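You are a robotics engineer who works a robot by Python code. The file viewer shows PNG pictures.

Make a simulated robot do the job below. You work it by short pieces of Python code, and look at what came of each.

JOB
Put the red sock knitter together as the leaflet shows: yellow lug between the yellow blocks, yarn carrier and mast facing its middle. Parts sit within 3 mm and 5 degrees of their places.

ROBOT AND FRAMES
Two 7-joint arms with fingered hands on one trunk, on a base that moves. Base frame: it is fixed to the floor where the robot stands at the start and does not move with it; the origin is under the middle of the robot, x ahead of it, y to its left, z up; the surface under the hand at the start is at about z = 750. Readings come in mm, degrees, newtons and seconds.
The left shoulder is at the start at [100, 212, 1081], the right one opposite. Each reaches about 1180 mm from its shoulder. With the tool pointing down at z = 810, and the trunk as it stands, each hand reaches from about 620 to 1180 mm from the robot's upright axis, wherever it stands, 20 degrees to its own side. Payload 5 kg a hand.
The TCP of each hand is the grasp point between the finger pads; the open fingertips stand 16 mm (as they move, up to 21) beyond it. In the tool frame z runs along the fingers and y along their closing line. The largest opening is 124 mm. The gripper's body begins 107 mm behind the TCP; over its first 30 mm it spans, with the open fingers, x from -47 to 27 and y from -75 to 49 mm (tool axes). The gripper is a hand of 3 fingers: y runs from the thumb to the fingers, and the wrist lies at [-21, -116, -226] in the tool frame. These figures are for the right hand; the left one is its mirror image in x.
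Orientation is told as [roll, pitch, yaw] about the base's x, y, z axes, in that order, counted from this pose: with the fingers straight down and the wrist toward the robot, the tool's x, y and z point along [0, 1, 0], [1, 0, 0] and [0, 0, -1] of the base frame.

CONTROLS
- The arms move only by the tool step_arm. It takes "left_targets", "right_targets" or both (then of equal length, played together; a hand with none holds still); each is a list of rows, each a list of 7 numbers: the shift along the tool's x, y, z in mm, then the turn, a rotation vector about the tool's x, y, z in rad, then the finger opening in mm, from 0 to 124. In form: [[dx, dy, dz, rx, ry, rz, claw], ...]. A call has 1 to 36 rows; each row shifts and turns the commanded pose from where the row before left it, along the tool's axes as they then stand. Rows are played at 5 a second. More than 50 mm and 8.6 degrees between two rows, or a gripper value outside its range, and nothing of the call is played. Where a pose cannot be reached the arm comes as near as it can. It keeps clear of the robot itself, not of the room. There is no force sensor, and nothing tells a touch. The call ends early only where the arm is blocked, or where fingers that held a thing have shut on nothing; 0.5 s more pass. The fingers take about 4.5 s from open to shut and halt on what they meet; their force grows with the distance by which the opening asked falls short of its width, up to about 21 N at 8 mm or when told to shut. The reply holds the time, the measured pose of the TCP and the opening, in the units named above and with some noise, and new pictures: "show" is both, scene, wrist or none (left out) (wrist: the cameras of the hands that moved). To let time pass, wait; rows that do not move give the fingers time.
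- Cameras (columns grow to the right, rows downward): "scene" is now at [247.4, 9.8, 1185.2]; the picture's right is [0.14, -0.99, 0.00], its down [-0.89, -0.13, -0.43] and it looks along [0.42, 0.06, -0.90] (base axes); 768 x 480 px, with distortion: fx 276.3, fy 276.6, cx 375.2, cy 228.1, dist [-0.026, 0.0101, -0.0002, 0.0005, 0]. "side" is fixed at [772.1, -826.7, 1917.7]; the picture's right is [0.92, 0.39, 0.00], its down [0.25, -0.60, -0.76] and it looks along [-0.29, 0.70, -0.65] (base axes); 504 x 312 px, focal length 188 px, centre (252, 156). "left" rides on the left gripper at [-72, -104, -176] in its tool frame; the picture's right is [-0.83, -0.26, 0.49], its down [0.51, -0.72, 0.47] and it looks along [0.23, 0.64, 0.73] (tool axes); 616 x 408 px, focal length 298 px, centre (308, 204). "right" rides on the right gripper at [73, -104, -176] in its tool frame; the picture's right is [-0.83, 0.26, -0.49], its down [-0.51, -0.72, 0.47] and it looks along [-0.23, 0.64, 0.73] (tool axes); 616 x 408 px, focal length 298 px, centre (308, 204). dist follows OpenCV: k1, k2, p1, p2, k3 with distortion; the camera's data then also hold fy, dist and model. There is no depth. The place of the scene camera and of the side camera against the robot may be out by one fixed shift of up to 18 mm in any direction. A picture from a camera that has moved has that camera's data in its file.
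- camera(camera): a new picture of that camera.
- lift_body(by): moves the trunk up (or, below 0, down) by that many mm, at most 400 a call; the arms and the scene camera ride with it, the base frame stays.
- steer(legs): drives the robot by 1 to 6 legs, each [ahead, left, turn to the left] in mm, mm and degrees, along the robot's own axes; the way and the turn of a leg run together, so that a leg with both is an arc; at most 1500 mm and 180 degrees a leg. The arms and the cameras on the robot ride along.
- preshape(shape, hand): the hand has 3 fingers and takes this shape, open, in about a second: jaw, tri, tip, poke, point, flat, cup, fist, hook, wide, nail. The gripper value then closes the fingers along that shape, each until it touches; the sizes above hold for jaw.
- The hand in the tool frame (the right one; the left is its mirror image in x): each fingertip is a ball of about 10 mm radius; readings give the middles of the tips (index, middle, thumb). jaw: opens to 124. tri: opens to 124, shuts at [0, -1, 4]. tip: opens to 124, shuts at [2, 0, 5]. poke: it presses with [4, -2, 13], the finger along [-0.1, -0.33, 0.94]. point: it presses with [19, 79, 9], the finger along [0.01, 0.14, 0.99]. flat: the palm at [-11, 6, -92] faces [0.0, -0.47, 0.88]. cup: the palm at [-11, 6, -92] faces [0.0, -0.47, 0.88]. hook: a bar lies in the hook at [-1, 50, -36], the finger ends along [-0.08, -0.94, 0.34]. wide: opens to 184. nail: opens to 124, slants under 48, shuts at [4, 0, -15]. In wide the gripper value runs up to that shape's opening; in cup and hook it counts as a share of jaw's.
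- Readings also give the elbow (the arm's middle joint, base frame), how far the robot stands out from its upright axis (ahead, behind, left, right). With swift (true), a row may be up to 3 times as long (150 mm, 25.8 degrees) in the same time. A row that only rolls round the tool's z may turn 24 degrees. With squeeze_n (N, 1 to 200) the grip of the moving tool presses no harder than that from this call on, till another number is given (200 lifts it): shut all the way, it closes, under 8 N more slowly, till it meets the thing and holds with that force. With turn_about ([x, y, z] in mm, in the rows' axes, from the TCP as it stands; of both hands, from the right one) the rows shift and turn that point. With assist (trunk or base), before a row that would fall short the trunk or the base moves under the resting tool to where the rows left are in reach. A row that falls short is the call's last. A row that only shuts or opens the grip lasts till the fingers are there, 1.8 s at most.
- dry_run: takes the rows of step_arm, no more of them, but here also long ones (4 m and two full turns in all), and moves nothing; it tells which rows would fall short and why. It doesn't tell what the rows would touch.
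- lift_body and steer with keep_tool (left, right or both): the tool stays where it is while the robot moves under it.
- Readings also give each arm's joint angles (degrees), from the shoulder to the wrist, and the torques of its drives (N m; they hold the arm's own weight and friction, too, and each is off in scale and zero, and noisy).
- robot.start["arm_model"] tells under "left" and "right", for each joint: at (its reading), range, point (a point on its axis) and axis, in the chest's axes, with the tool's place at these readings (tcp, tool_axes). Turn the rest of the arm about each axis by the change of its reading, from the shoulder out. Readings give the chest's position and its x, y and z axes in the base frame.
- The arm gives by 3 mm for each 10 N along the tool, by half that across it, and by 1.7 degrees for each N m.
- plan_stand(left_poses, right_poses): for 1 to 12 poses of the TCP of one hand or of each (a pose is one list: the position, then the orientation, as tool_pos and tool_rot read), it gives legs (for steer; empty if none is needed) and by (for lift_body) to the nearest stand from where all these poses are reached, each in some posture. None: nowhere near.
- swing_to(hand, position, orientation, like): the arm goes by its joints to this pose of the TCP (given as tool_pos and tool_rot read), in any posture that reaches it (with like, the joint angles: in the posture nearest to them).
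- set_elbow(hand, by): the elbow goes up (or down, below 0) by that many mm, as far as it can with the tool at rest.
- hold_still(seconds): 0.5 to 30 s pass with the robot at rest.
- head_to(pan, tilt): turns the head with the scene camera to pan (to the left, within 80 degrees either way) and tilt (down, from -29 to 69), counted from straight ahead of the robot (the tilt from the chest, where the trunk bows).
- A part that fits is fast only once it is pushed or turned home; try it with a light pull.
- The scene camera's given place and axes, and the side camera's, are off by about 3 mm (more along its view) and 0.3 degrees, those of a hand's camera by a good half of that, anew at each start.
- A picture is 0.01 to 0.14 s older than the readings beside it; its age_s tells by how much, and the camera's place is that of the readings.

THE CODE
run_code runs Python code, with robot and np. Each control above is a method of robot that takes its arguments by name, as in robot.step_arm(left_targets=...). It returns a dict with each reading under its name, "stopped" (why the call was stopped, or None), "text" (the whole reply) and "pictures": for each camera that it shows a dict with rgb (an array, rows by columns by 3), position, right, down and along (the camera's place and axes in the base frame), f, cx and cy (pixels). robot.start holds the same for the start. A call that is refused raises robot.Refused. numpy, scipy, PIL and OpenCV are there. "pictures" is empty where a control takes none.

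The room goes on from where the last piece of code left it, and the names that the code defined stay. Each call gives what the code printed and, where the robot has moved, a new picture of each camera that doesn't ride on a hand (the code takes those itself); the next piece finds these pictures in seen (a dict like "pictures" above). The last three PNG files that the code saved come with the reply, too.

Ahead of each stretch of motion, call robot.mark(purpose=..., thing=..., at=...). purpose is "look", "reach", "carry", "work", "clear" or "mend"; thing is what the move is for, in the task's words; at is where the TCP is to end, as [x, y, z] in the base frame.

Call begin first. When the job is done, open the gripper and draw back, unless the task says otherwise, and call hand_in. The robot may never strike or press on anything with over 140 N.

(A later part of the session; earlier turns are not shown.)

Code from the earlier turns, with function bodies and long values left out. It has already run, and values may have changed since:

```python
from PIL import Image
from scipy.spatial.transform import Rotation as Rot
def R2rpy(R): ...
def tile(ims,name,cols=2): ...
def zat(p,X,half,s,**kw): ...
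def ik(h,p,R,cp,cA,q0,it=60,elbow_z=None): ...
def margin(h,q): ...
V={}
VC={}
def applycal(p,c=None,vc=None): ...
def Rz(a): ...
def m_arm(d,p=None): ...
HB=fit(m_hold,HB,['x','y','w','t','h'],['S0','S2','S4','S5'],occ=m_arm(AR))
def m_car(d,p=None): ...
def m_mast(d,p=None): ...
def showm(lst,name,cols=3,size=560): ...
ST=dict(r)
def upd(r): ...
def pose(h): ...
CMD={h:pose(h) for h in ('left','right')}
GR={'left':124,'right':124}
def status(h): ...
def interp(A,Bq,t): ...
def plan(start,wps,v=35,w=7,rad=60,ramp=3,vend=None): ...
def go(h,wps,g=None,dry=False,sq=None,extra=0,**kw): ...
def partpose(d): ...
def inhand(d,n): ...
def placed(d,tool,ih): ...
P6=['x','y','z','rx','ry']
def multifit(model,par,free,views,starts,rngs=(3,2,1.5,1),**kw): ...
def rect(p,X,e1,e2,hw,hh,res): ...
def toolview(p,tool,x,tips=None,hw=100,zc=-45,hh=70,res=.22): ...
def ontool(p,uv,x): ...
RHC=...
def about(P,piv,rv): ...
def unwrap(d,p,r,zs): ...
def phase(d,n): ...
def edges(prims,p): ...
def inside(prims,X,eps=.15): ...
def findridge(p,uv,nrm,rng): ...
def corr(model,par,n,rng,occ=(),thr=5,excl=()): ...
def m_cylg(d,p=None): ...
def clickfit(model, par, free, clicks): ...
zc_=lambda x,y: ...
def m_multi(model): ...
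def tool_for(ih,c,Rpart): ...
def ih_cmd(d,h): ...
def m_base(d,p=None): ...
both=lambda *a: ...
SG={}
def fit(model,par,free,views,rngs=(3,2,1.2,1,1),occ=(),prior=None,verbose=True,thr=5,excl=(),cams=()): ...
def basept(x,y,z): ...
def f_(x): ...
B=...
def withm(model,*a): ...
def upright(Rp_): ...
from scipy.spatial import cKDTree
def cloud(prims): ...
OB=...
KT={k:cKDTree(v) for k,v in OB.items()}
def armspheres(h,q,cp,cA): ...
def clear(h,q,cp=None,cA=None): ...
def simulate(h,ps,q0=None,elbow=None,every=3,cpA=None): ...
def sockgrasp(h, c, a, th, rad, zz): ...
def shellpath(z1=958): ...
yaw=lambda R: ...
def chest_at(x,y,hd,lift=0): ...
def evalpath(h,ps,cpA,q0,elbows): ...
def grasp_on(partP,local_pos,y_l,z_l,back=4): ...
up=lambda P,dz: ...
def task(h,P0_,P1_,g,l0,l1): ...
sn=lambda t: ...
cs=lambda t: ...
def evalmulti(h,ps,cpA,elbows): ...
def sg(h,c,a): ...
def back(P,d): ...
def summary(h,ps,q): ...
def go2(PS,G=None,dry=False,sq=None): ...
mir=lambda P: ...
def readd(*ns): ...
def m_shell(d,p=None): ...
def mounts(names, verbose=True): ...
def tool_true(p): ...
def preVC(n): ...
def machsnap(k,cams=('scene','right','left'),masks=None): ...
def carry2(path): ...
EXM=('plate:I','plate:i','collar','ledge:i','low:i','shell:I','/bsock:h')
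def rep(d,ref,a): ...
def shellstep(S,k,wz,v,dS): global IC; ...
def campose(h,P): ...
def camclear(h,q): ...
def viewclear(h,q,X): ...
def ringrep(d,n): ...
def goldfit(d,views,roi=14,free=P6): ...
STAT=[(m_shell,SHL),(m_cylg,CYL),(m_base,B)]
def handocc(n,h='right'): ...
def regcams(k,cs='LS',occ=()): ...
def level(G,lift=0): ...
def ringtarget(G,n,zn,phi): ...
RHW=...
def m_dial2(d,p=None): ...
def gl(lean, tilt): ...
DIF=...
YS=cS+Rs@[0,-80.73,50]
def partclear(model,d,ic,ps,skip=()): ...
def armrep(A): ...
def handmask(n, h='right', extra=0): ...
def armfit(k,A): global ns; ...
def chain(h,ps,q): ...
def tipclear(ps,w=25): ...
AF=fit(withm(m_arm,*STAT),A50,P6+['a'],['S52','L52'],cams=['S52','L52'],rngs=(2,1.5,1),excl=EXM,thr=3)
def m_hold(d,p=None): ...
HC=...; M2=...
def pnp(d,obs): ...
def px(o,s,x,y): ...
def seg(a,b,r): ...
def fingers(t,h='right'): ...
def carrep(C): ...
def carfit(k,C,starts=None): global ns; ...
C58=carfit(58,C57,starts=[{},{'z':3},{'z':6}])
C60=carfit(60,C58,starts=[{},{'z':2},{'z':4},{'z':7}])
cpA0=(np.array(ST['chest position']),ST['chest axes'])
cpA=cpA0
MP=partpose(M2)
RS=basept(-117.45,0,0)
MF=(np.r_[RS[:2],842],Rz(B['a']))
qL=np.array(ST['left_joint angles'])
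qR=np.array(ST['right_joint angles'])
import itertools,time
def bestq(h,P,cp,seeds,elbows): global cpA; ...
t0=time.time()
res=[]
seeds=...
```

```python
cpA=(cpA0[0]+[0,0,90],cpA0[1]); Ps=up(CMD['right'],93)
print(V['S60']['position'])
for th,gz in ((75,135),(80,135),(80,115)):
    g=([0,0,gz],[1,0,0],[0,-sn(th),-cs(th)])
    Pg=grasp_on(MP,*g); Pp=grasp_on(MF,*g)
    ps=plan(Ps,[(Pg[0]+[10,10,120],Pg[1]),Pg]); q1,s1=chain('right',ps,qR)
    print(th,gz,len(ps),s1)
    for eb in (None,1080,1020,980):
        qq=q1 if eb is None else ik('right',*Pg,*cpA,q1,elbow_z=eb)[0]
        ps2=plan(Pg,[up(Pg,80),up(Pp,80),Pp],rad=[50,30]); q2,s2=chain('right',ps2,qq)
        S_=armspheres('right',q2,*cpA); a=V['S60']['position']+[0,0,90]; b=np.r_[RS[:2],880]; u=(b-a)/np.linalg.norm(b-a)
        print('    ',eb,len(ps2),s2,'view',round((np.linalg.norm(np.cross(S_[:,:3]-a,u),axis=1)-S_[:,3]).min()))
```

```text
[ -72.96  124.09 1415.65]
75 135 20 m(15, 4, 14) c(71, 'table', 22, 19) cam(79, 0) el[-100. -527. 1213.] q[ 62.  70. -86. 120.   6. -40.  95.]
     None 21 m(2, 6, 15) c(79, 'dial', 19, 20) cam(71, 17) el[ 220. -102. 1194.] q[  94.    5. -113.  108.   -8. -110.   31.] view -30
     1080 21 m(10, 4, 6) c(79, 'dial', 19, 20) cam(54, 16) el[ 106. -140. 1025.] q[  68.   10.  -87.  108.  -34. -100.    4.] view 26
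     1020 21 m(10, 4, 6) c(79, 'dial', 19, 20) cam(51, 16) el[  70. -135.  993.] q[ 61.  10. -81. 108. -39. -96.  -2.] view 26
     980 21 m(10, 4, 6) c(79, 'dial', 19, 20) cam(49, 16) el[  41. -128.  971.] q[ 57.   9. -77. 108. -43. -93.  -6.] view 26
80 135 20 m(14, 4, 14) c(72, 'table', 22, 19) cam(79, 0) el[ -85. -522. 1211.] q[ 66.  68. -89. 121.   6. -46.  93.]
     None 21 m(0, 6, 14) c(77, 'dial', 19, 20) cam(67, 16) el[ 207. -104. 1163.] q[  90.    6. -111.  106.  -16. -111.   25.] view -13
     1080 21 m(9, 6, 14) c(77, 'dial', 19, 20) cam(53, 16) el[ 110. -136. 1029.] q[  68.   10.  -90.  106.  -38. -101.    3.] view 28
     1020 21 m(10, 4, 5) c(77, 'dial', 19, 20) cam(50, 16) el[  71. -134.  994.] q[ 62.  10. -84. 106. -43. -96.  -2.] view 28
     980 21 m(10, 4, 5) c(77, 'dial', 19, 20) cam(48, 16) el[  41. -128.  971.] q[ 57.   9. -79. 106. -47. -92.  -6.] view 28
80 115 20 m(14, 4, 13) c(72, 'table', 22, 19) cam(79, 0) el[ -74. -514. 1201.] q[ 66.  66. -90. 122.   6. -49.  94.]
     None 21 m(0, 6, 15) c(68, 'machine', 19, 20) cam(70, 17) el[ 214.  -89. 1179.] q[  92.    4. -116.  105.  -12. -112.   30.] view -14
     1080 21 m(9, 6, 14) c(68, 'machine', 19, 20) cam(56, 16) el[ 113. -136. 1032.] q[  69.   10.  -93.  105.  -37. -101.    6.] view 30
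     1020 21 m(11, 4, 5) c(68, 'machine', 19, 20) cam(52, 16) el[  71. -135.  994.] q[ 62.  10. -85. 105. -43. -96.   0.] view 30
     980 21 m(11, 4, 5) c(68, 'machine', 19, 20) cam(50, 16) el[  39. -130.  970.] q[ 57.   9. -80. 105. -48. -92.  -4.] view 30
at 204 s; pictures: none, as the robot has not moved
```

```python
robot.mark(purpose='clear',thing='yarn carrier',at=[float(x) for x in Ps[0]])
P=up(CMD['right'],3)
go2({'right':[P,P]},{'right':[12,32]})
r=upd(robot.lift_body(by=90)); print(r['stopped'],ST['chest position'],ST['chest axes'])
for h in ('left','right'): CMD[h]=up(CMD[h],90); status(h)
ns=machsnap(61); regcams(61,'LSR',occ=m_car(C60))
CFIN=fit(withm(m_car,*STAT),C60,P6+['a'],ns,cams=ns,rngs=(3,2,1.5,1),excl=EXM,thr=3); carrep(CFIN)
for n in ('L61','R61'):
    im=Image.fromarray(V[n]['rgb']); im.resize((im.width*2,im.height*2),Image.BICUBIC).save(n[0]+'.png')
showm([(m_car,CFIN,ns,{'box':(np.r_[YS[:2],925],65),'occ':both(*STAT)({},None)})],'a.png',size=600)
```

```text
right t 205.6 stop None pos [483.  269.9 927.4] rot [34.7, -2.6, 44.5] w 33.6 | meas-cmd [ 2.85  1.85 -2.62] [ 0.09 -0.24 -0.41]
   tips [[1.9, 25.1, 4.9], [-13.1, -3.7, -57.3], [0.5, -26.7, 2.7]] q [91.6, 23.3, -77.2, 77.1, 100.5, -46.1, 5.7] elbow [197.0, -245.5, 1117.0] tq [30.96, -11.65, 14.24, 4.57, 0.92, 0.76, 0.29]
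None [-300.0, 121.1, 1378.8] [[0.9907, 0.0023, -0.1361], [-0.0024, 1.0, -0.0005], [0.1361, 0.0008, 0.9907]]
left t 207.3 stop None pos [ 505.2  513.  1056.4] rot [-8.3, -26.9, -54.7] w 49.5 | meas-cmd [ 0.25  0.65 -4.78] [-0.07  0.28  0.16]
   tips [[0.3, 33.9, 5.1], [12.4, -3.8, -56.6], [-0.3, -35.3, 2.6]] q [53.5, 44.2, -24.8, 62.5, 107.9, -72.5, -61.9] elbow [-7.7, 656.2, 1151.1] tq [37.7, 17.23, 13.82, 11.3, 1.52, 0.76, 0.28]
right t 207.3 stop None pos [ 482.   269.6 1012.9] rot [35.0, -2.5, 44.8] w 33.4 | meas-cmd [ 1.85  1.55 -7.12] [ 0.23  0.04 -0.1 ]
   tips [[1.9, 25.1, 4.9], [-13.1, -3.7, -57.3], [0.5, -26.7, 2.7]] q [63.1, 10.6, -47.0, 63.6, 81.1, -65.4, -3.4] elbow [124.0, -154.1, 1126.0] tq [31.98, -13.5, 10.53, 12.41, 1.4, 0.56, 0.18]
   L61:681/0.23 S61:712/0.26 R61:300/0.51 L61[-0.01 -0.08  0.25 -3.98 -1.74 -4.16] S61[-0.03 -0.01  0.02 -0.8   0.15  0.36] R61[ 0.24  0.15 -0.19  2.3   1.43 -0.82]
x=476.83(0.13), y=274.97(0.18), z=955.12(0.19), rx=-2.38(0.38), ry=1.26(0.28), a=-0.01(0.46)
   S61:816/0.25 R61:305/0.51 L61:759/0.24 S61[-0.02 -0.01  0.02 -0.82  0.15  0.33] R61[ 0.23  0.16 -0.11  2.27  1.35 -0.29] L61[-0.02 -0.08  0.25 -3.99 -1.72 -4.21]
foot-socket [ -2.53  -1.73 -33.81] off -0.79 2.08 z 955.12 axis [1.01 2.22] yaw err -0.27
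at 207 s; pictures: scene, side, L.png, R.png, a.png
```

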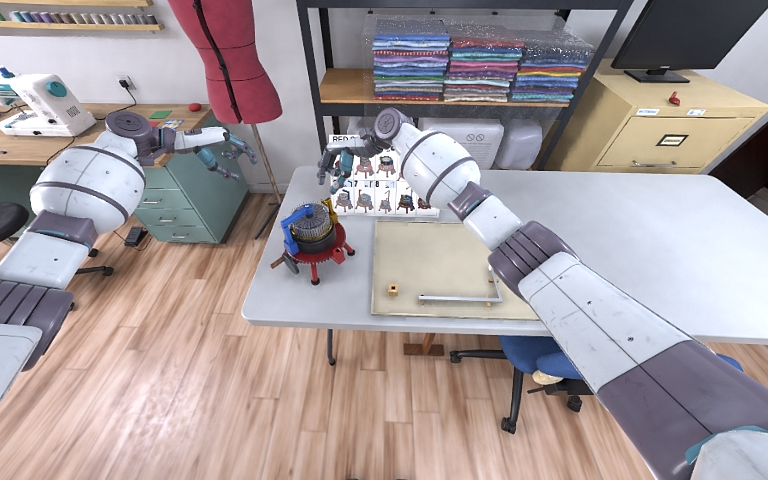

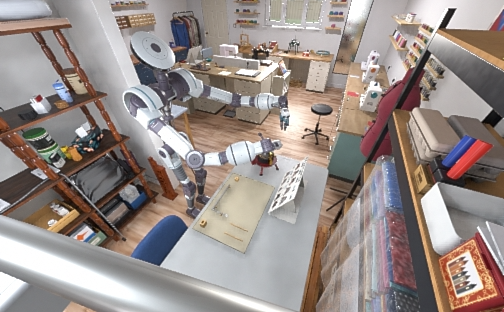

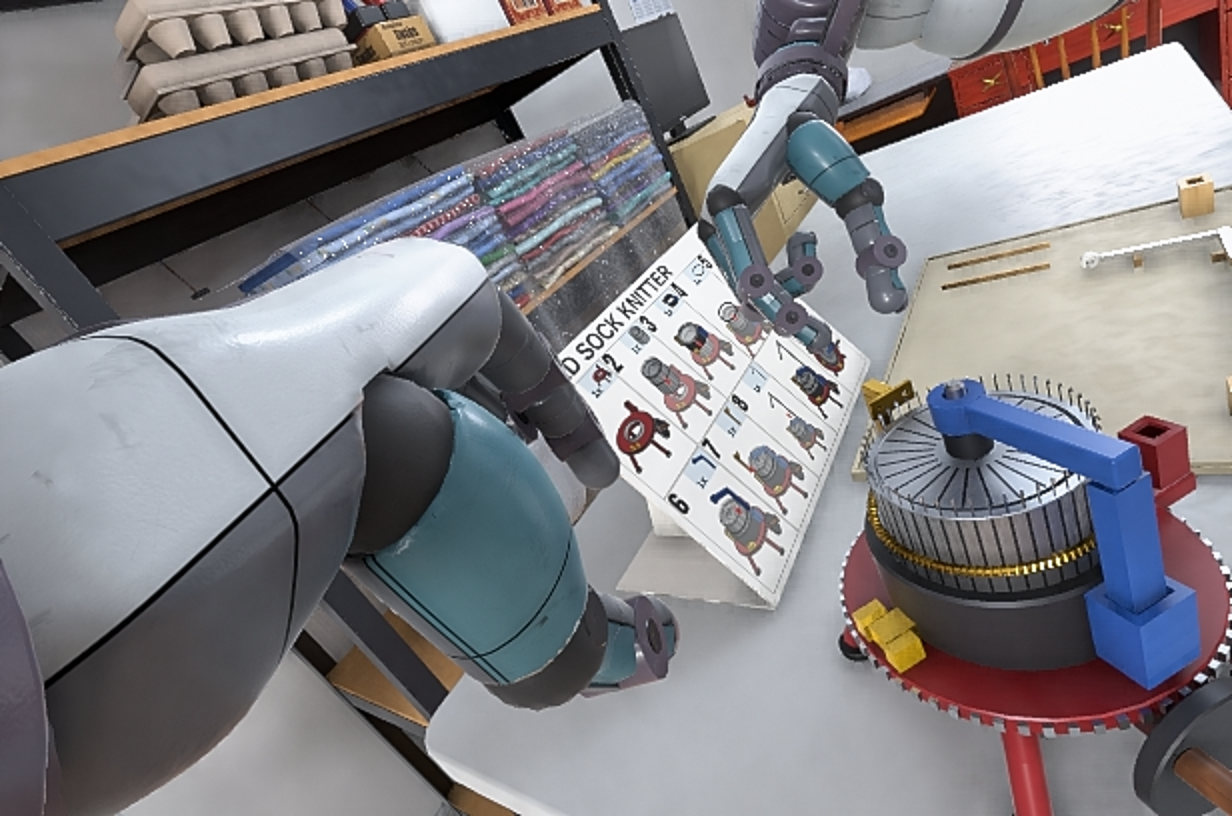

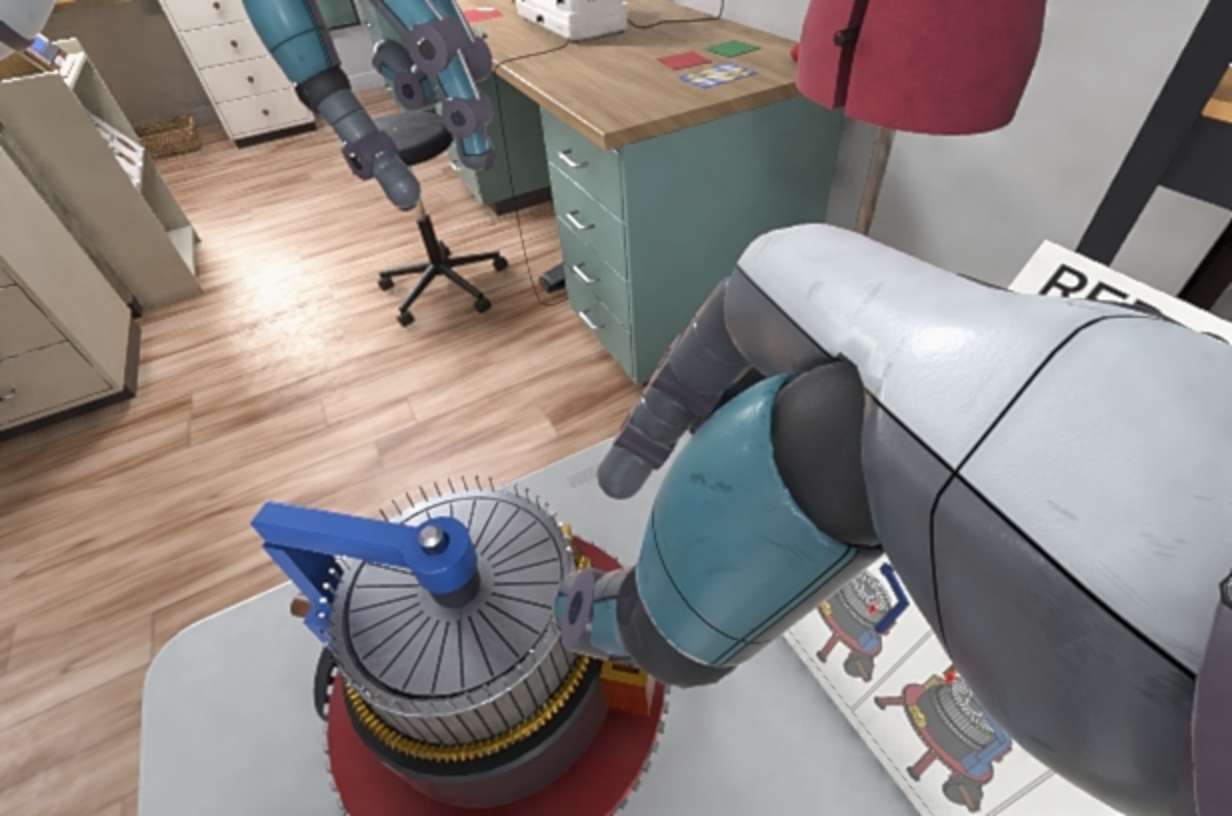

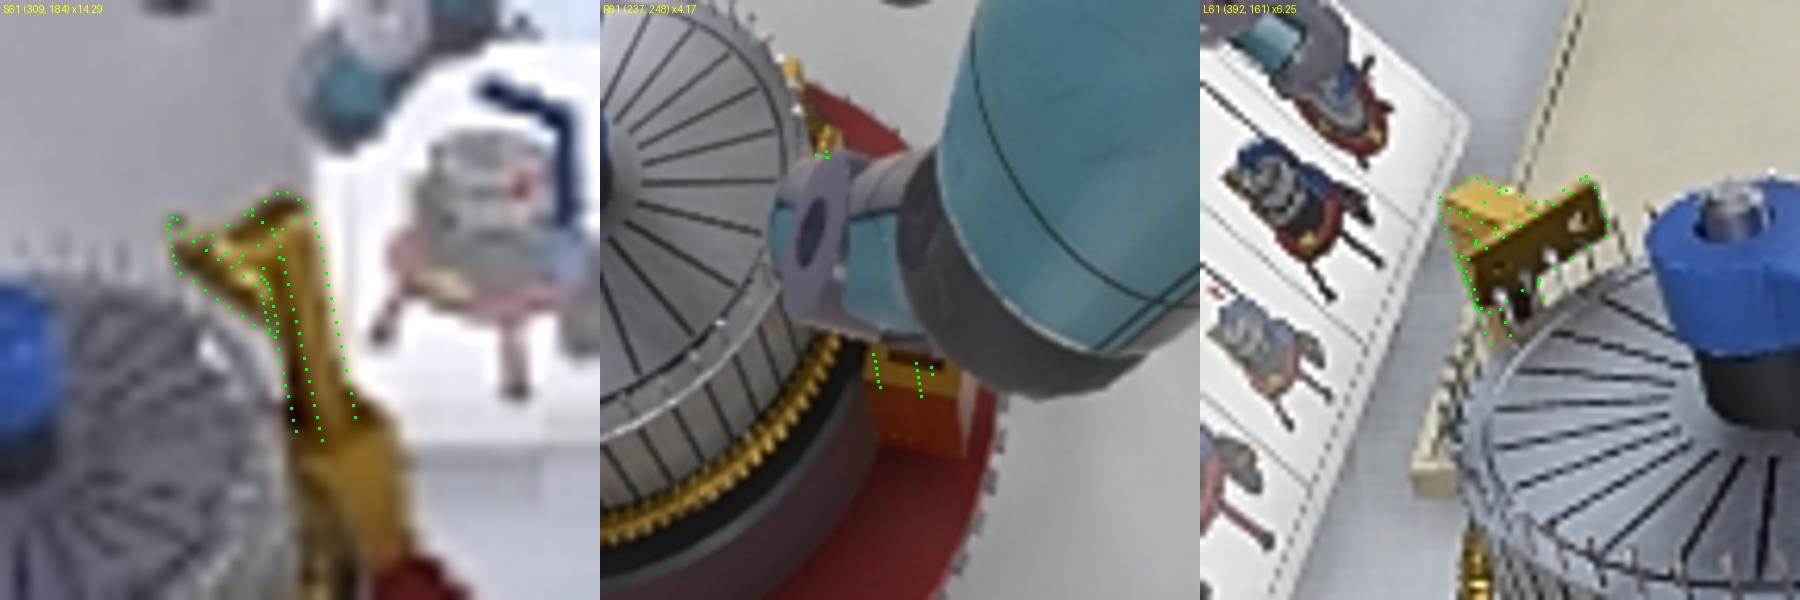

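```python
for n in ('L61','R61'): SG[n]=np.array([.25]*3+[4.]*3)
fit(both(*STAT),{},[],ns,cams=ns,rngs=(7,5,3,2,1.5,1),excl=EXM,thr=3,occ=m_car(C60))
for h,n in (('left','L61'),('right','R61')):
    t=tool_true(V[n]); print(h,t[0]-CMD[h][0],t[0]-pose(h)[0],np.degrees(Rot.from_matrix(t[1]@CMD[h][1].T).as_rotvec()))
showm([(both(*STAT,(m_car,C60)),{},ns,{})],'a.png',size=640)
cpA=(np.array(ST['chest position']),np.array(ST['chest axes'])); qR=np.array(ST['right_joint angles'])
for th,gz in ((75,135),(82,135),(90,135)):
    g=([0,0,gz],[1,0,0],[0,-sn(th),-cs(th)])
    Pg=grasp_on(MP,*g); Pp=grasp_on(MF,*g)
    ps=plan(CMD['right'],[(Pg[0]+[10,10,120],Pg[1]),Pg]); q1,s1=chain('right',ps,qR)
    print(th,gz,len(ps),s1)
    for eb in (None,1100,1040):
        qq=q1 if eb is None else ik('right',*Pg,*cpA,q1,elbow_z=eb)[0]
        ps2=plan(Pg,[up(Pg,80),up(Pp,80),Pp],rad=[50,30]); q2,s2=chain('right',ps2,qq)
        S_=armspheres('right',q2,*cpA); a=V['S61']['position']; b=np.r_[RS[:2],880]; u=(b-a)/np.linalg.norm(b-a)
        print('    ',eb,len(ps2),s2,'view',round((np.linalg.norm(np.cross(S_[:,:3]-a,u),axis=1)-S_[:,3]).min()))
```

```text
   S61:712/0.26 R61:619/0.26 L61:684/0.23 S61[-0.03 -0.01  0.02 -0.8   0.15  0.36] R61[ 0.04  0.19 -0.23 -1.91 -1.65 -5.26] L61[-0.03 -0.07  0.27 -3.99 -1.68 -4.35]
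left [-3.03 -0.15 -8.99] [-3.29 -0.81 -4.21] [-0.26  0.33  0.19]
right [ -1.68   3.29 -10.3 ] [-3.53  1.74 -3.18] [ 0.34  0.3  -0.15]
75 135 20 m(22, 4, 14) c(71, 'table', 22, 19) cam(68, 0) el[-222. -476. 1097.] q[ 14.  56. -39. 113.  23. -44.  60.]
     None 21 m(14, 6, 15) c(79, 'dial', 19, 20) cam(60, 16) el[  85. -140. 1069.] q[ 58.  10. -90. 102. -28. -96.   9.] view 15
     1100 21 m(14, 6, 14) c(79, 'dial', 19, 20) cam(60, 16) el[  87. -140. 1071.] q[ 58.  10. -90. 102. -28. -97.   9.] view 14
     1040 21 m(17, 4, 6) c(79, 'dial', 19, 20) cam(56, 16) el[  52. -137. 1033.] q[ 51.  10. -83. 102. -34. -93.   3.] view 22
82 135 20 m(21, 4, 14) c(73, 'table', 22, 19) cam(68, 0) el[-203. -474. 1098.] q[ 18.  56. -44. 115.  17. -52.  62.]
     None 21 m(12, 6, 14) c(76, 'machine', 19, 20) cam(59, 16) el[  92. -133. 1076.] q[ 59.   9. -94. 100. -33. -98.   9.] view 24
     1100 21 m(12, 6, 14) c(76, 'machine', 19, 20) cam(59, 16) el[  93. -133. 1078.] q[ 59.   9. -95. 100. -32. -98.   9.] view 24
     1040 21 m(16, 6, 13) c(76, 'machine', 19, 20) cam(55, 16) el[  55. -133. 1035.] q[ 52.   9. -87. 100. -39. -94.   3.] view 24
90 135 20 m(20, 4, 14) c(74, 'table', 22, 19) cam(68, 0) el[-179. -467. 1097.] q[ 23.  55. -51. 116.  12. -60.  64.]
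     None 21 m(9, 6, 13) c(71, 'machine', 19, 20) cam(58, 16) el[ 101. -123. 1086.] q[  61.    8. -100.   97.  -37. -101.    9.] view 25
     1100 21 m(9, 6, 13) c(71, 'machine', 19, 20) cam(58, 16) el[ 103. -122. 1089.] q[  62.    8. -100.   97.  -36. -101.    9.] view 25
     1040 21 m(14, 6, 12) c(71, 'machine', 19, 20) cam(54, 16) el[  61. -129. 1041.] q[ 53.   9. -91.  97. -44. -95.   2.] view 25
at 207 s; pictures: a.png
```

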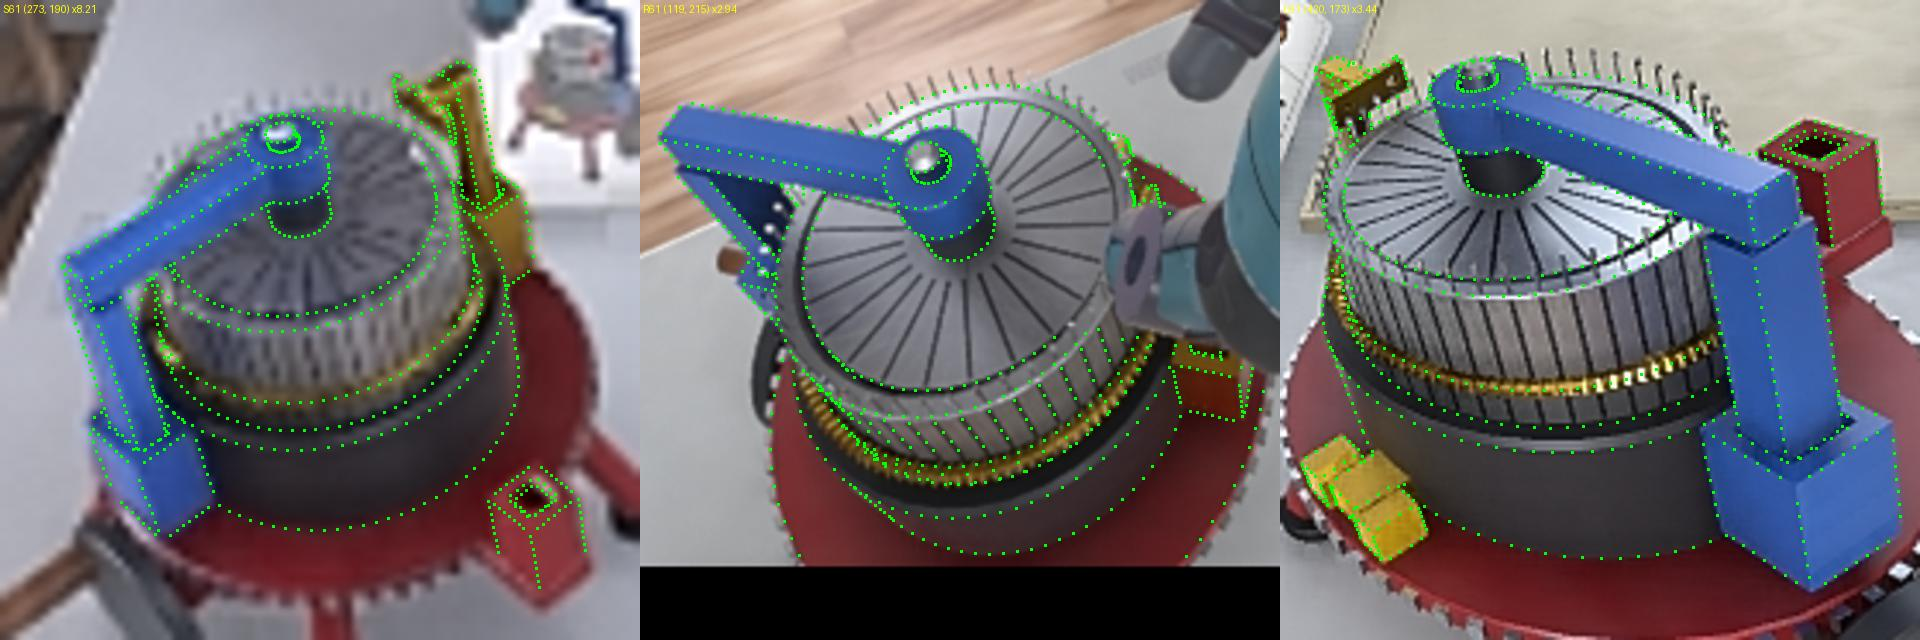

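```python
STAT.append((m_car,C60))
for h,n in (('left','L61'),('right','R61')): CMD[h]=(tool_true(V[n])[0],CMD[h][1])
th=85; gM=([0,1.6,135],[1,0,0],[0,-sn(th),-cs(th)])
Pg=grasp_on(MP,*gM)
ps=plan(CMD['right'],[(CMD['right'][0]+[-5,-110,-5],interp(CMD['right'],Pg,.25)[1]),(Pg[0]+[10,15,95],Pg[1]),up(Pg,45)],rad=[70,40])
print(chain('right',ps,qR)[1],tipclear(ps))
if go2({'right':ps},dry=True):
    robot.mark(purpose='reach',thing='mast',at=[float(x) for x in Pg[0]])
    go2({'right':ps})
    r=upd(robot.preshape(shape='jaw',hand='right')); GR['right']=124; status('right')
    ns=machsnap(62,masks={'R':[RHW]})
    im=Image.fromarray(V['R62']['rgb']); im.resize((im.width*2,im.height*2),Image.BICUBIC).save('R.png')
    showm([(m_mast,M2,ns,{'pad':20})],'a.png',size=640)
```

```text
m(21, 4, 15) c(118, 'dial', 22, 0) cam(68, 0) el[-188. -485. 1119.] q[ 22.  58. -46. 120.  19. -59.  63.] [35, 38, 47, 63, 86, 111, 137, 160, 167, 156, 146, 135, 124, 114, 102, 85, 65, 49, 41]
19 rows: every row is in reach
right fingertips at the last pose, as now bent (base frame): [[264.0, -134.0, 828.0], [233.0, -153.0, 888.0], [211.0, -134.0, 829.0]]
right t 211.4 stop None pos [ 237.6 -134.9  834.4] rot [4.9, -0.3, -1.8] w 33.4 | meas-cmd [ 2.68 -0.45 10.  ] [ 0.03  0.14 -0.11]
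   tips [[1.9, 25.1, 4.9], [-13.1, -3.7, -57.3], [0.5, -26.7, 2.7]] q [22.1, 58.5, -44.8, 120.7, 20.1, -59.6, 62.1] elbow [-188.6, -482.7, 1119.0] tq [10.22, 4.7, 11.61, 10.71, -0.68, 0.58, 0.32]
right t 212.3 stop None pos [ 237.7 -134.4  834.5] rot [4.9, -0.3, -1.8] w 111.2 | meas-cmd [ 2.78  0.05 10.1 ] [ 0.03  0.14 -0.11]
   tips [[7.8, 71.6, 3.4], [-16.0, 63.3, 4.4], [0.5, -71.1, 1.4]] q [22.1, 58.4, -44.8, 120.7, 20.1, -59.7, 62.1] elbow [-188.6, -482.7, 1119.0] tq [10.24, 4.76, 11.62, 10.92, -0.69, 0.58, 0.35]
at 219 s; pictures: scene, side, R.png, a.png
```

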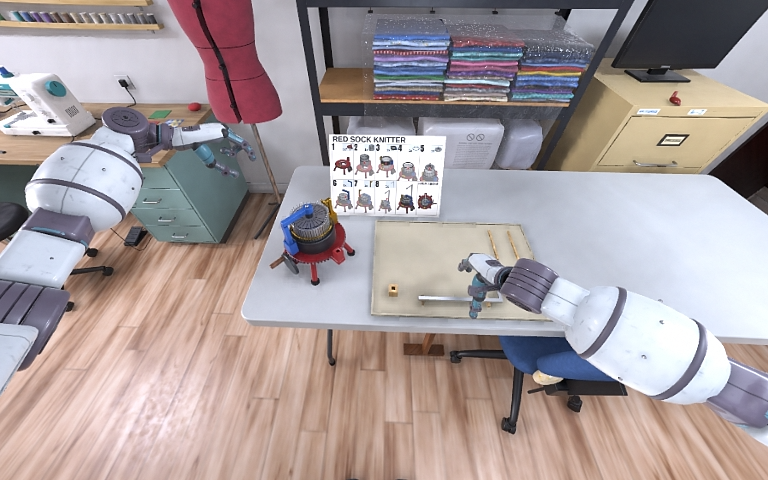

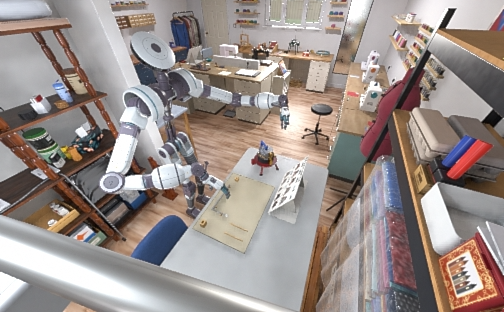

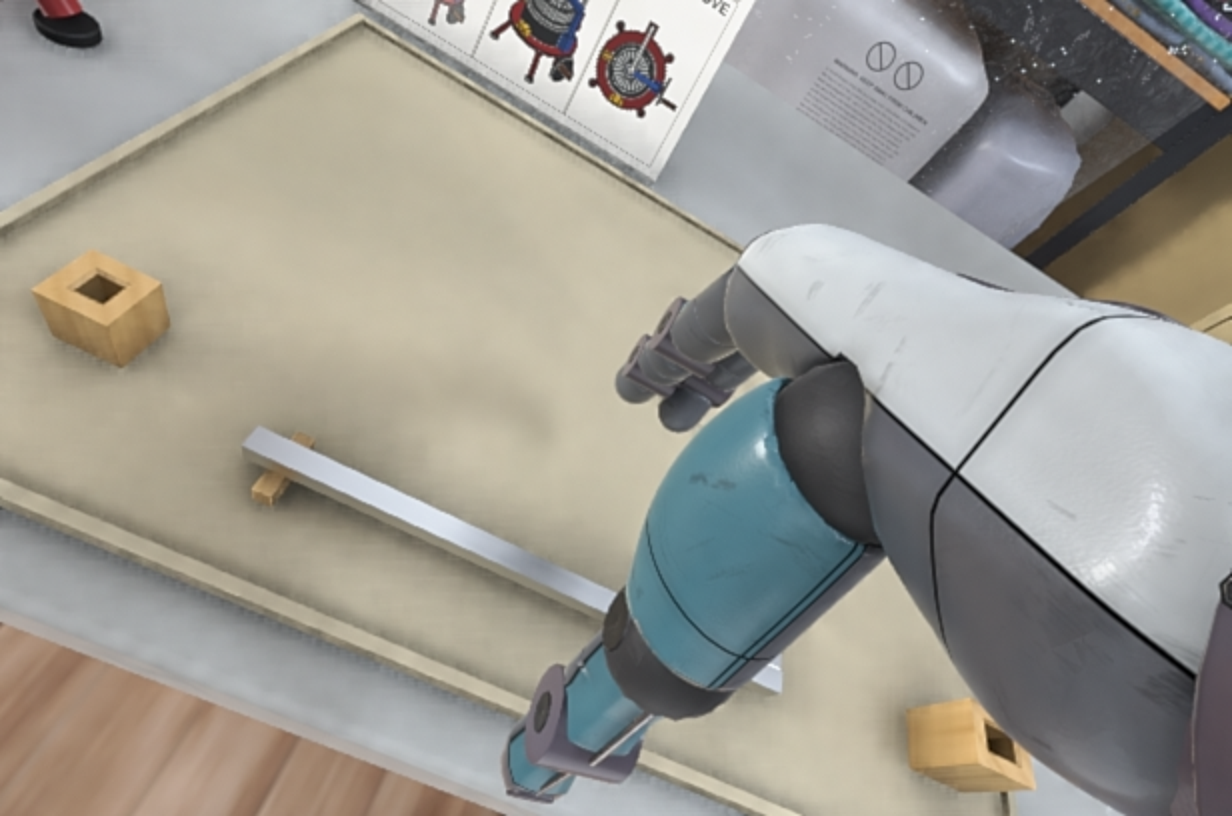

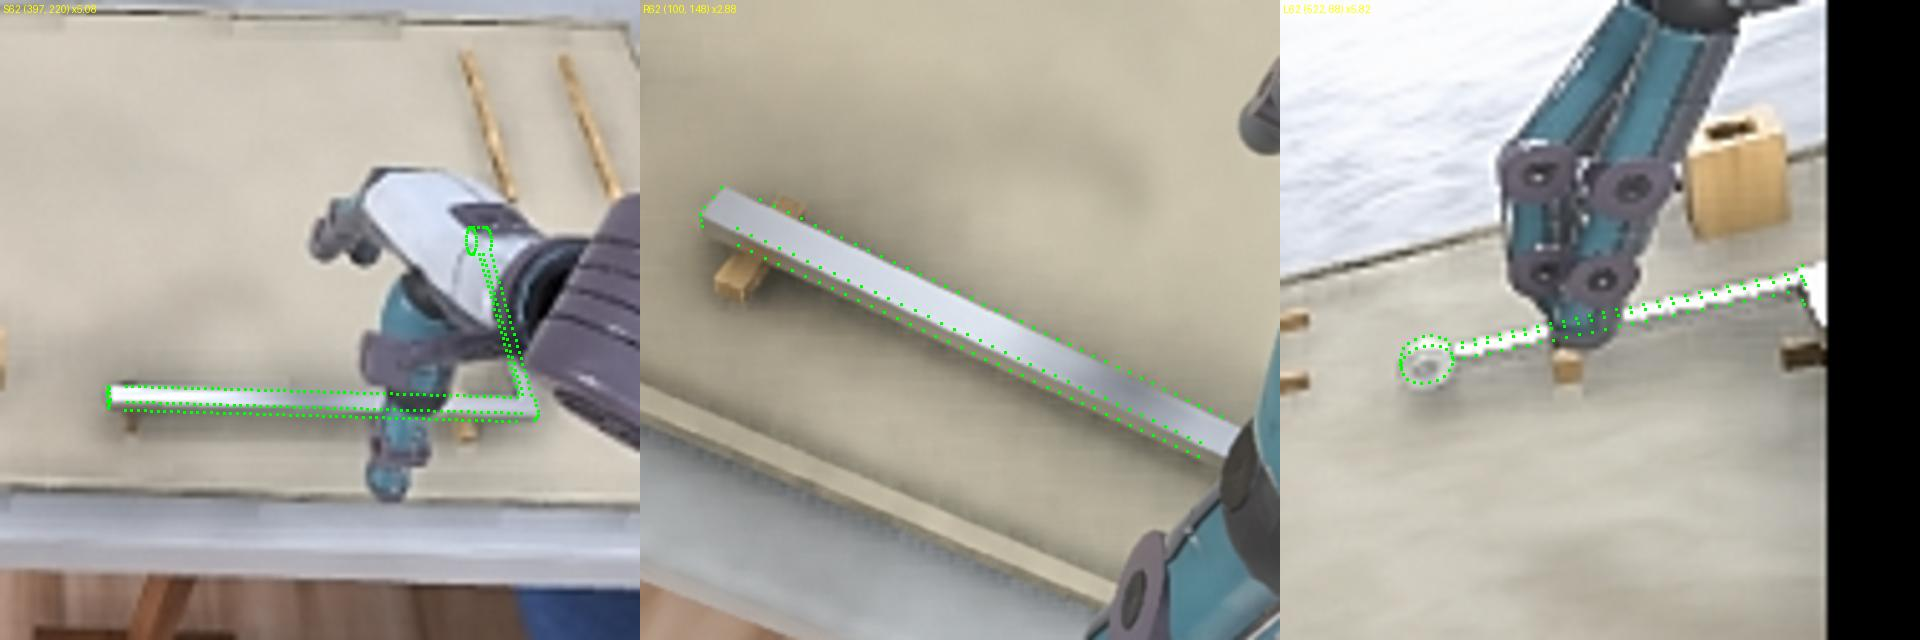

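```python
HB2=fit(m_hold,dict(HB,z=759.2),['x','y','a','w','t','h'],['R46','S52','S56','R43'],rngs=(3,2,1.5,1),thr=3)
tray=[(m_hold,HC),(m_hold,HB2)]
fit(withm(m_mast,*tray),M2,[],['R62'],cams=['R62'],rngs=(3,2,1.5,1),thr=3); regcams(62,'LS')
t=tool_true(V['R62']); print(t[0]-CMD['right'][0],t[0]-pose('right')[0],np.degrees(Rot.from_matrix(t[1]@CMD['right'][1].T).as_rotvec()))
CMD['left']=(tool_true(V['L62'])[0],CMD['left'][1])
assert np.linalg.norm(t[0]-pose('right')[0])<4
CMD['right']=(t[0],CMD['right'][1])
Pg2=(Pg[0]-Pg[1]@[0,-.7,0]+[0,0,.7],Pg[1])
n=15; s=np.sin(np.linspace(0,np.pi/2,n+1)[1:])**2
go2({'right':[interp(CMD['right'],Pg2,x) for x in s]},{'right':list(np.linspace(108,26,n))})
ns=machsnap(63)
fit(withm(m_mast,*tray),M2,[],['R63'],cams=['R63'],rngs=(4,3,2,1.5,1),thr=3); regcams(63,'LS')
t=tool_true(V['R63']); c,Ra=MP
tips=[t[0]+t[1]@np.array(x) for x in ST['right_fingertips']]; print([Ra.T@(x-c) for x in tips], t[0]-CMD['right'][0])
tile([zat(V[n],Pg[0],h,s_,grid=0,pts=tips) for n,h,s_ in (('S63',35,8),('R63',93,3),('L63',28,10))],'a.png',3)
```

```text
x=238.41(0.08), y=-358.68(0.10), a=-1.62(0.27), w=28.68(0.14), t=34.06(0.20), h=39.45(0.20)
   R46:58/0.18 S52:68/0.11 S56:68/0.15 R43:29/0.57 
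   R62:186/0.09 R62[ 0.06 -0.04 -0.06  0.45 -0.24  1.37]
   L62:763/0.24 S62:820/0.25 L62[-0.08  0.08 -0.01 -2.52 -0.2  -0.28] S62[ 0.   -0.01  0.01  0.04 -0.06 -0.27]
[ 1.79  1.62 10.75] [-0.99  1.57  0.65] [ 0.15  0.09 -0.16]
right t 225.5 stop None pos [ 237.9 -137.1  776.5] rot [4.9, -0.3, -1.8] w 23.8 | meas-cmd [ 2.28 -2.63 -3.6 ] [ 0.03  0.14 -0.11]
   tips [[8.9, 20.7, 5.1], [-15.3, 21.4, 4.0], [0.2, -22.3, 4.7]] q [20.0, 55.9, -46.7, 115.0, 16.0, -54.7, 62.5] elbow [-195.3, -471.4, 1100.2] tq [10.05, 4.26, 11.6, 10.99, -0.61, 0.57, 0.34]
   R63:204/0.13 R63[-0.13  0.02 -0.06  0.59 -1.1   1.5 ]
   L63:766/0.23 S63:826/0.25 L63[-0.08  0.09 -0.02 -2.47 -0.26 -0.3 ] S63[-0.   -0.01  0.01  0.07 -0.1  -0.33]
[array([ 22.59,   0.71, 126.89]), array([ 23.24,  -0.38, 151.09]), array([-20.43,   0.33, 135.51])] [ 1.15 -0.86 -1.29]
at 226 s; pictures: scene, side, a.png
```

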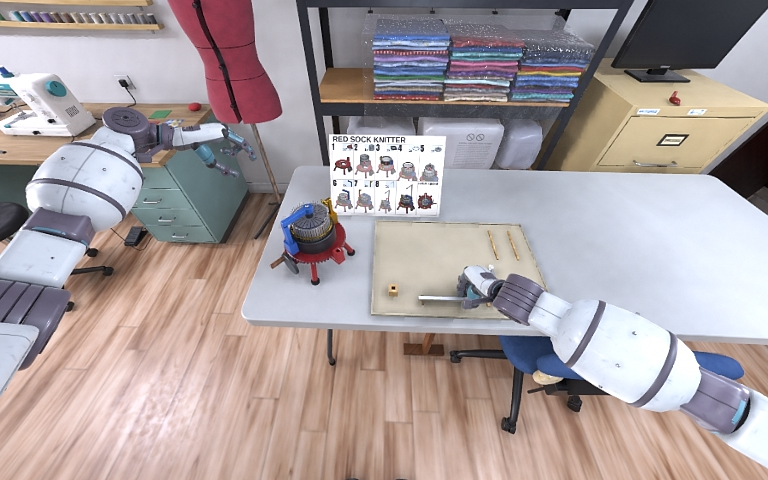

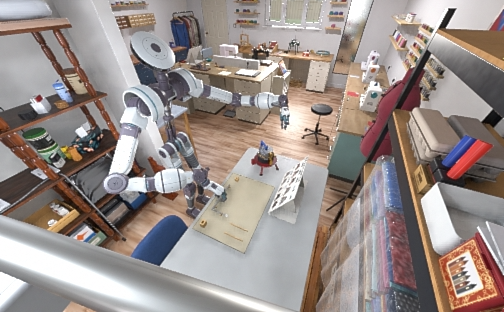

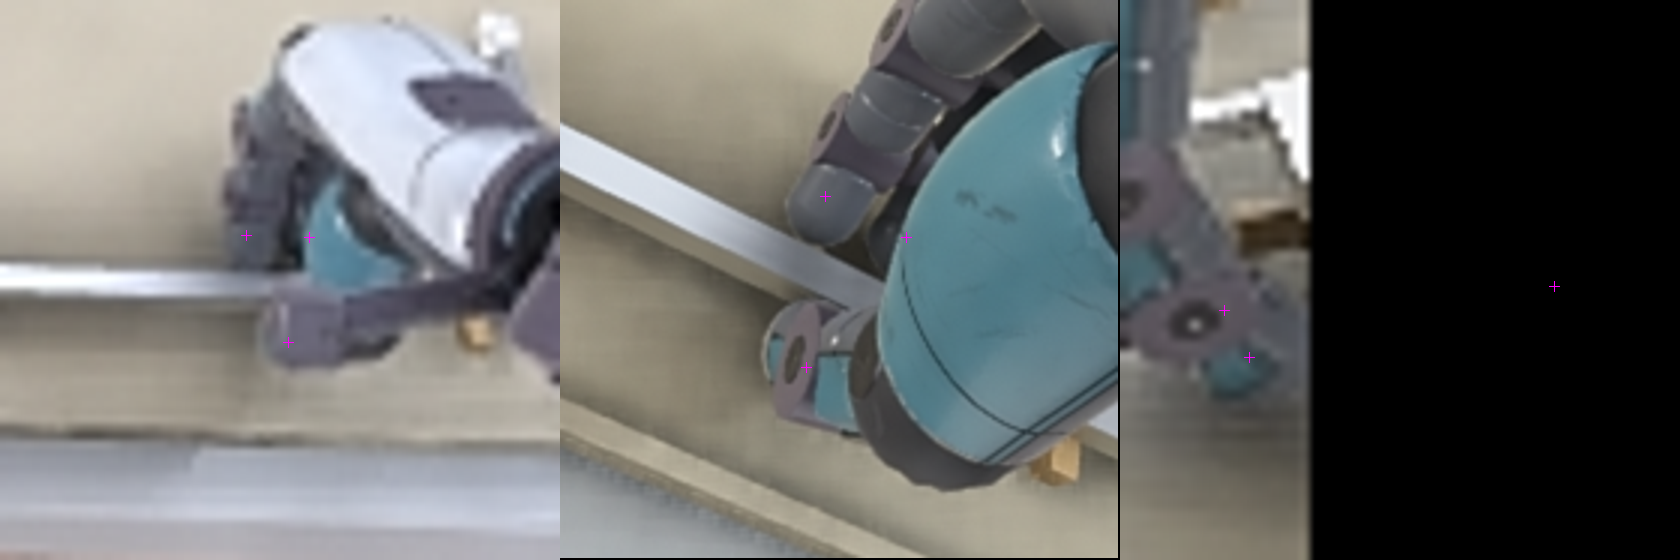

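```python
P=(CMD['right'][0]+[-1.0,0,.8],CMD['right'][1])
go2({'right':[P,P]},{'right':[21,0]},sq=200)
tp=np.array(ST['right_fingertips']); gap=(tp[0,1]+tp[1,1])/2-tp[2,1]; print('gap',gap)
Pp=grasp_on(MF,*gM)
if 22.5<gap<29 and abs(tp[0,1]-tp[1,1])<3 and np.ptp(tp[:,2])<5:
    robot.mark(purpose='carry',thing='mast',at=[float(x) for x in Pp[0]])
    go('right',[up(CMD['right'],30)],v=10,ramp=2); dz=30
else: dz=0
ns=machsnap(64,masks={'R':[RHC]})
d=dict(M2); d['z']+=dz
showm([(m_mast,d,ns,{'pad':20})],'a.png',size=640)
```

```text
right t 227.4 stop None pos [ 234.8 -135.4  778.7] rot [4.9, -0.3, -1.8] w 3.4 | meas-cmd [ 0.18 -0.93 -2.2 ] [ 0.03  0.14 -0.11]
   tips [[8.6, 9.6, 4.8], [-15.8, 12.2, 4.5], [0.4, -14.0, 3.3]] q [19.9, 56.0, -46.6, 115.3, 15.9, -54.8, 62.7] elbow [-198.3, -472.1, 1098.9] tq [9.69, 4.37, 11.43, 11.05, -0.67, 0.52, 0.25]
gap 24.9
right t 228.8 stop None pos [ 236.7 -136.6  808.7] rot [4.9, -0.3, -1.8] w 3.0 | meas-cmd [ 2.08 -2.13 -2.2 ] [ 0.03  0.14 -0.11]
   tips [[6.6, 10.0, 6.5], [-15.9, 12.6, 5.3], [-0.6, -14.0, 3.4]] q [20.8, 57.4, -45.6, 118.3, 18.2, -57.3, 62.3] elbow [-192.2, -479.3, 1108.3] tq [10.58, 4.46, 11.66, 10.82, -0.59, 0.53, 0.3]
at 229 s; pictures: scene, side, a.png
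```

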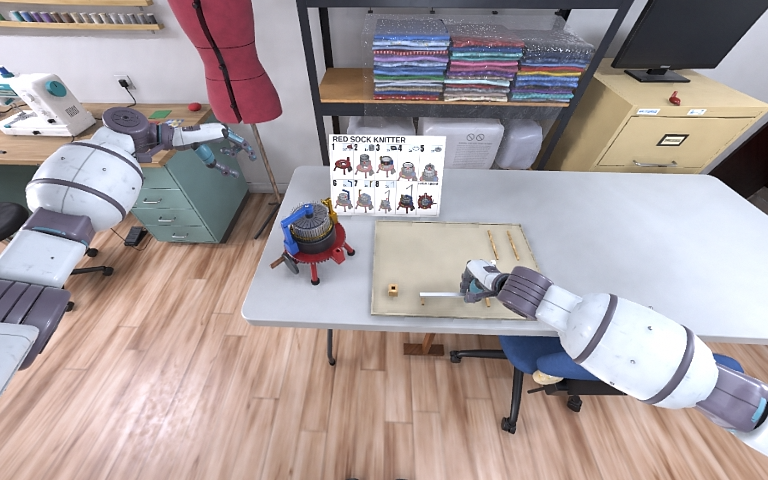

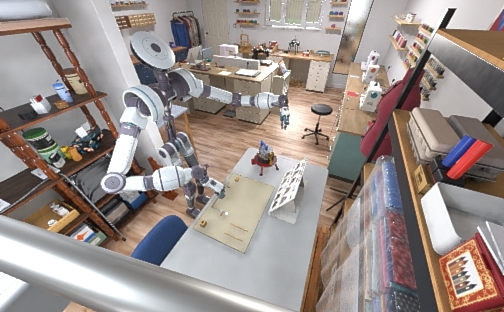

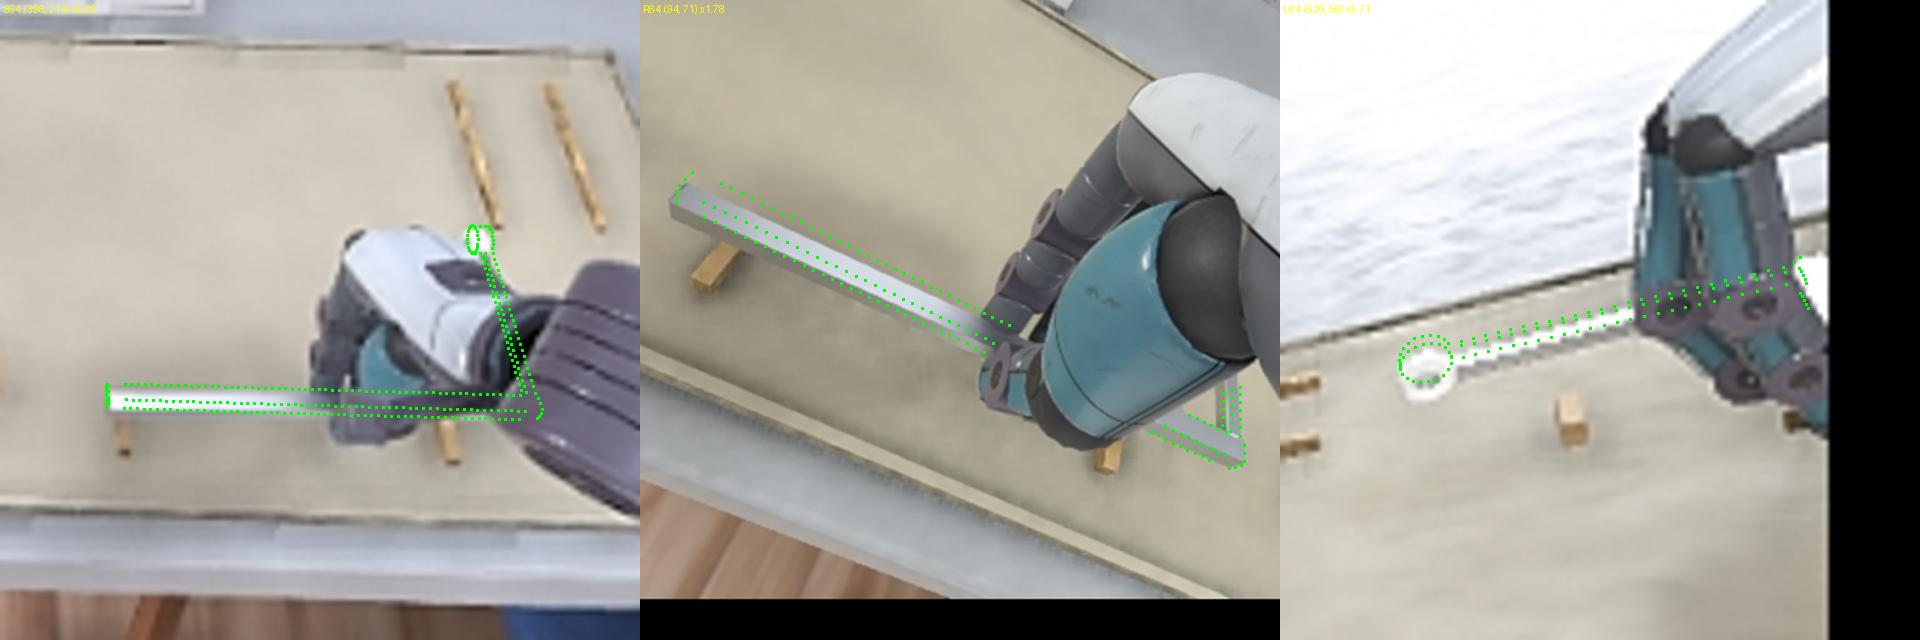

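```python
regcams(64,'LS'); VC['R64']=np.array([0,0,-.05,.5,-.6,1.4]); applycal(V['R64'])
fit(both(*tray),{},[],['R64'],cams=['R64'],rngs=(3,2,1.5,1),thr=3)
o=(94,71);s=1.78
M64=pnp(d,[('R64',(-5,5,0),px(o,s,31,201)),('R64',(5,5,0),px(o,s,45,184)),('R64',(-5,-5,0),px(o,s,31,216)),('R64',(-5,5,248.2),px(o,s,606,460)),('S64',(0,0,0),px((398,214),5.0,108,400)),('S64',(117.5,0,244),px((398,214),5.0,480,241)),('L64',(117.5,0,244),px((520,66),5.71,148,373))])
M64=fit(m_mast,M64,P6+['a'],['R64','L64'],rngs=(2,1.5,1),thr=3,excl=['L64/post'])
t=tool_true(V['R64']); c,Ra=partpose(M64); print([Ra.T@(t[0]+t[1]@np.array(x)-c) for x in ST['right_fingertips']]); print(t[1].T@Ra,t[0]-CMD['right'][0])
CMD['right']=(t[0],CMD['right'][1]); ic=ih_cmd(M64,'right')
RT=np.r_[RS[:2],B['z']+B['sh']]
Ph=tool_for(ic,RT+[0,0,18],Rz(B['a'])); print(Ph[0],R2rpy(Ph[1]))
cpA=(np.array(ST['chest position']),np.array(ST['chest axes'])); qR=np.array(ST['right_joint angles']); P0m=CMD['right']
for w1,f in (([10,0,70],0.0),([30,10,110],.15),([50,20,150],.35)):
    ps=plan(P0m,[(P0m[0]+w1,interp(P0m,Ph,f)[1]),(Ph[0]+[-5,-25,35],Ph[1]),Ph],rad=[80,30],w=6)
    print(len(ps),chain('right',ps,qR)[1],partclear(m_mast,M64,ic,ps))
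    q=qR; o_=[]
    for P in ps:
        q=ik('right',*P,*cpA,q,it=25)[0]; S_=np.r_[armspheres('right',q,*cpA)[:17],armspheres('left',np.array(ST['left_joint angles']),*cpA),[[*CMD['left'][0],50]]]
        o_.append(round((cKDTree(cloud(m_mast(placed(M64,P,ic)))).query(S_[:,:3])[0]-S_[:,3]).min()))
    print('   to arms',min(o_))
```

```text
L64:768/0.24 S64:823/0.25 L64[-0.09  0.08 -0.01 -2.43 -0.18 -0.45] S64[-0.   -0.01  0.01  0.01 -0.06 -0.32]
   R64:104/0.14 R64[-0.    0.08 -0.1  -0.01 -1.1   0.98]
pnp [231.86  -1.69 806.54   0.98   9.5    2.49] 3.604510481218071
x=229.77(0.54), y=-3.26(0.40), z=810.01(0.98), rx=2.64(0.28), ry=4.64(0.22), a=3.30(0.17)
   R64:119/0.15 L64:82/0.51 
[array([ 12.57,   1.34, 125.69]), array([ 13.88,   1.76, 148.33]), array([-11.96,   1.98, 131.66])]
[[ 0.05  0.04 -1.  ]
 [ 0.99  0.09  0.06]
 [ 0.09 -1.   -0.04]] [ 0.63 -0.82 -0.78]
[ 335.02  246.48 1024.46] [-87.91  -3.09  52.46]
23 m(16, 4, 6) c(98, 'dial', 19, 22) cam(60, 19) el[  94. -151. 1084.] q[ 60.  12. -94. 104. -39. -95.   6.] [24, 42, 69, 91, 89, 85, 83, 83, 82, 84, 88, 94, 101, 89, 78, 67, 57, 49, 46, 48, 38, 25, 18]
   to arms 158
22 m(15, 4, 6) c(98, 'dial', 19, 21) cam(60, 18) el[  87. -152. 1076.] q[ 59.  12. -93. 104. -40. -94.   4.] [27, 48, 75, 91, 97, 98, 94, 92, 91, 91, 94, 98, 102, 89, 76, 64, 55, 49, 49, 38, 25, 18]
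   to arms 158
22 m(15, 4, 7) c(98, 'dial', 19, 21) cam(59, 18) el[  74. -152. 1061.] q[ 56.  12. -90. 104. -42. -92.   2.] [26, 44, 59, 72, 84, 96, 103, 105, 104, 100, 98, 99, 101, 107, 96, 79, 64, 54, 49, 38, 25, 18]
   to arms 158
at 229 s; pictures: none, as the robot has not moved
```

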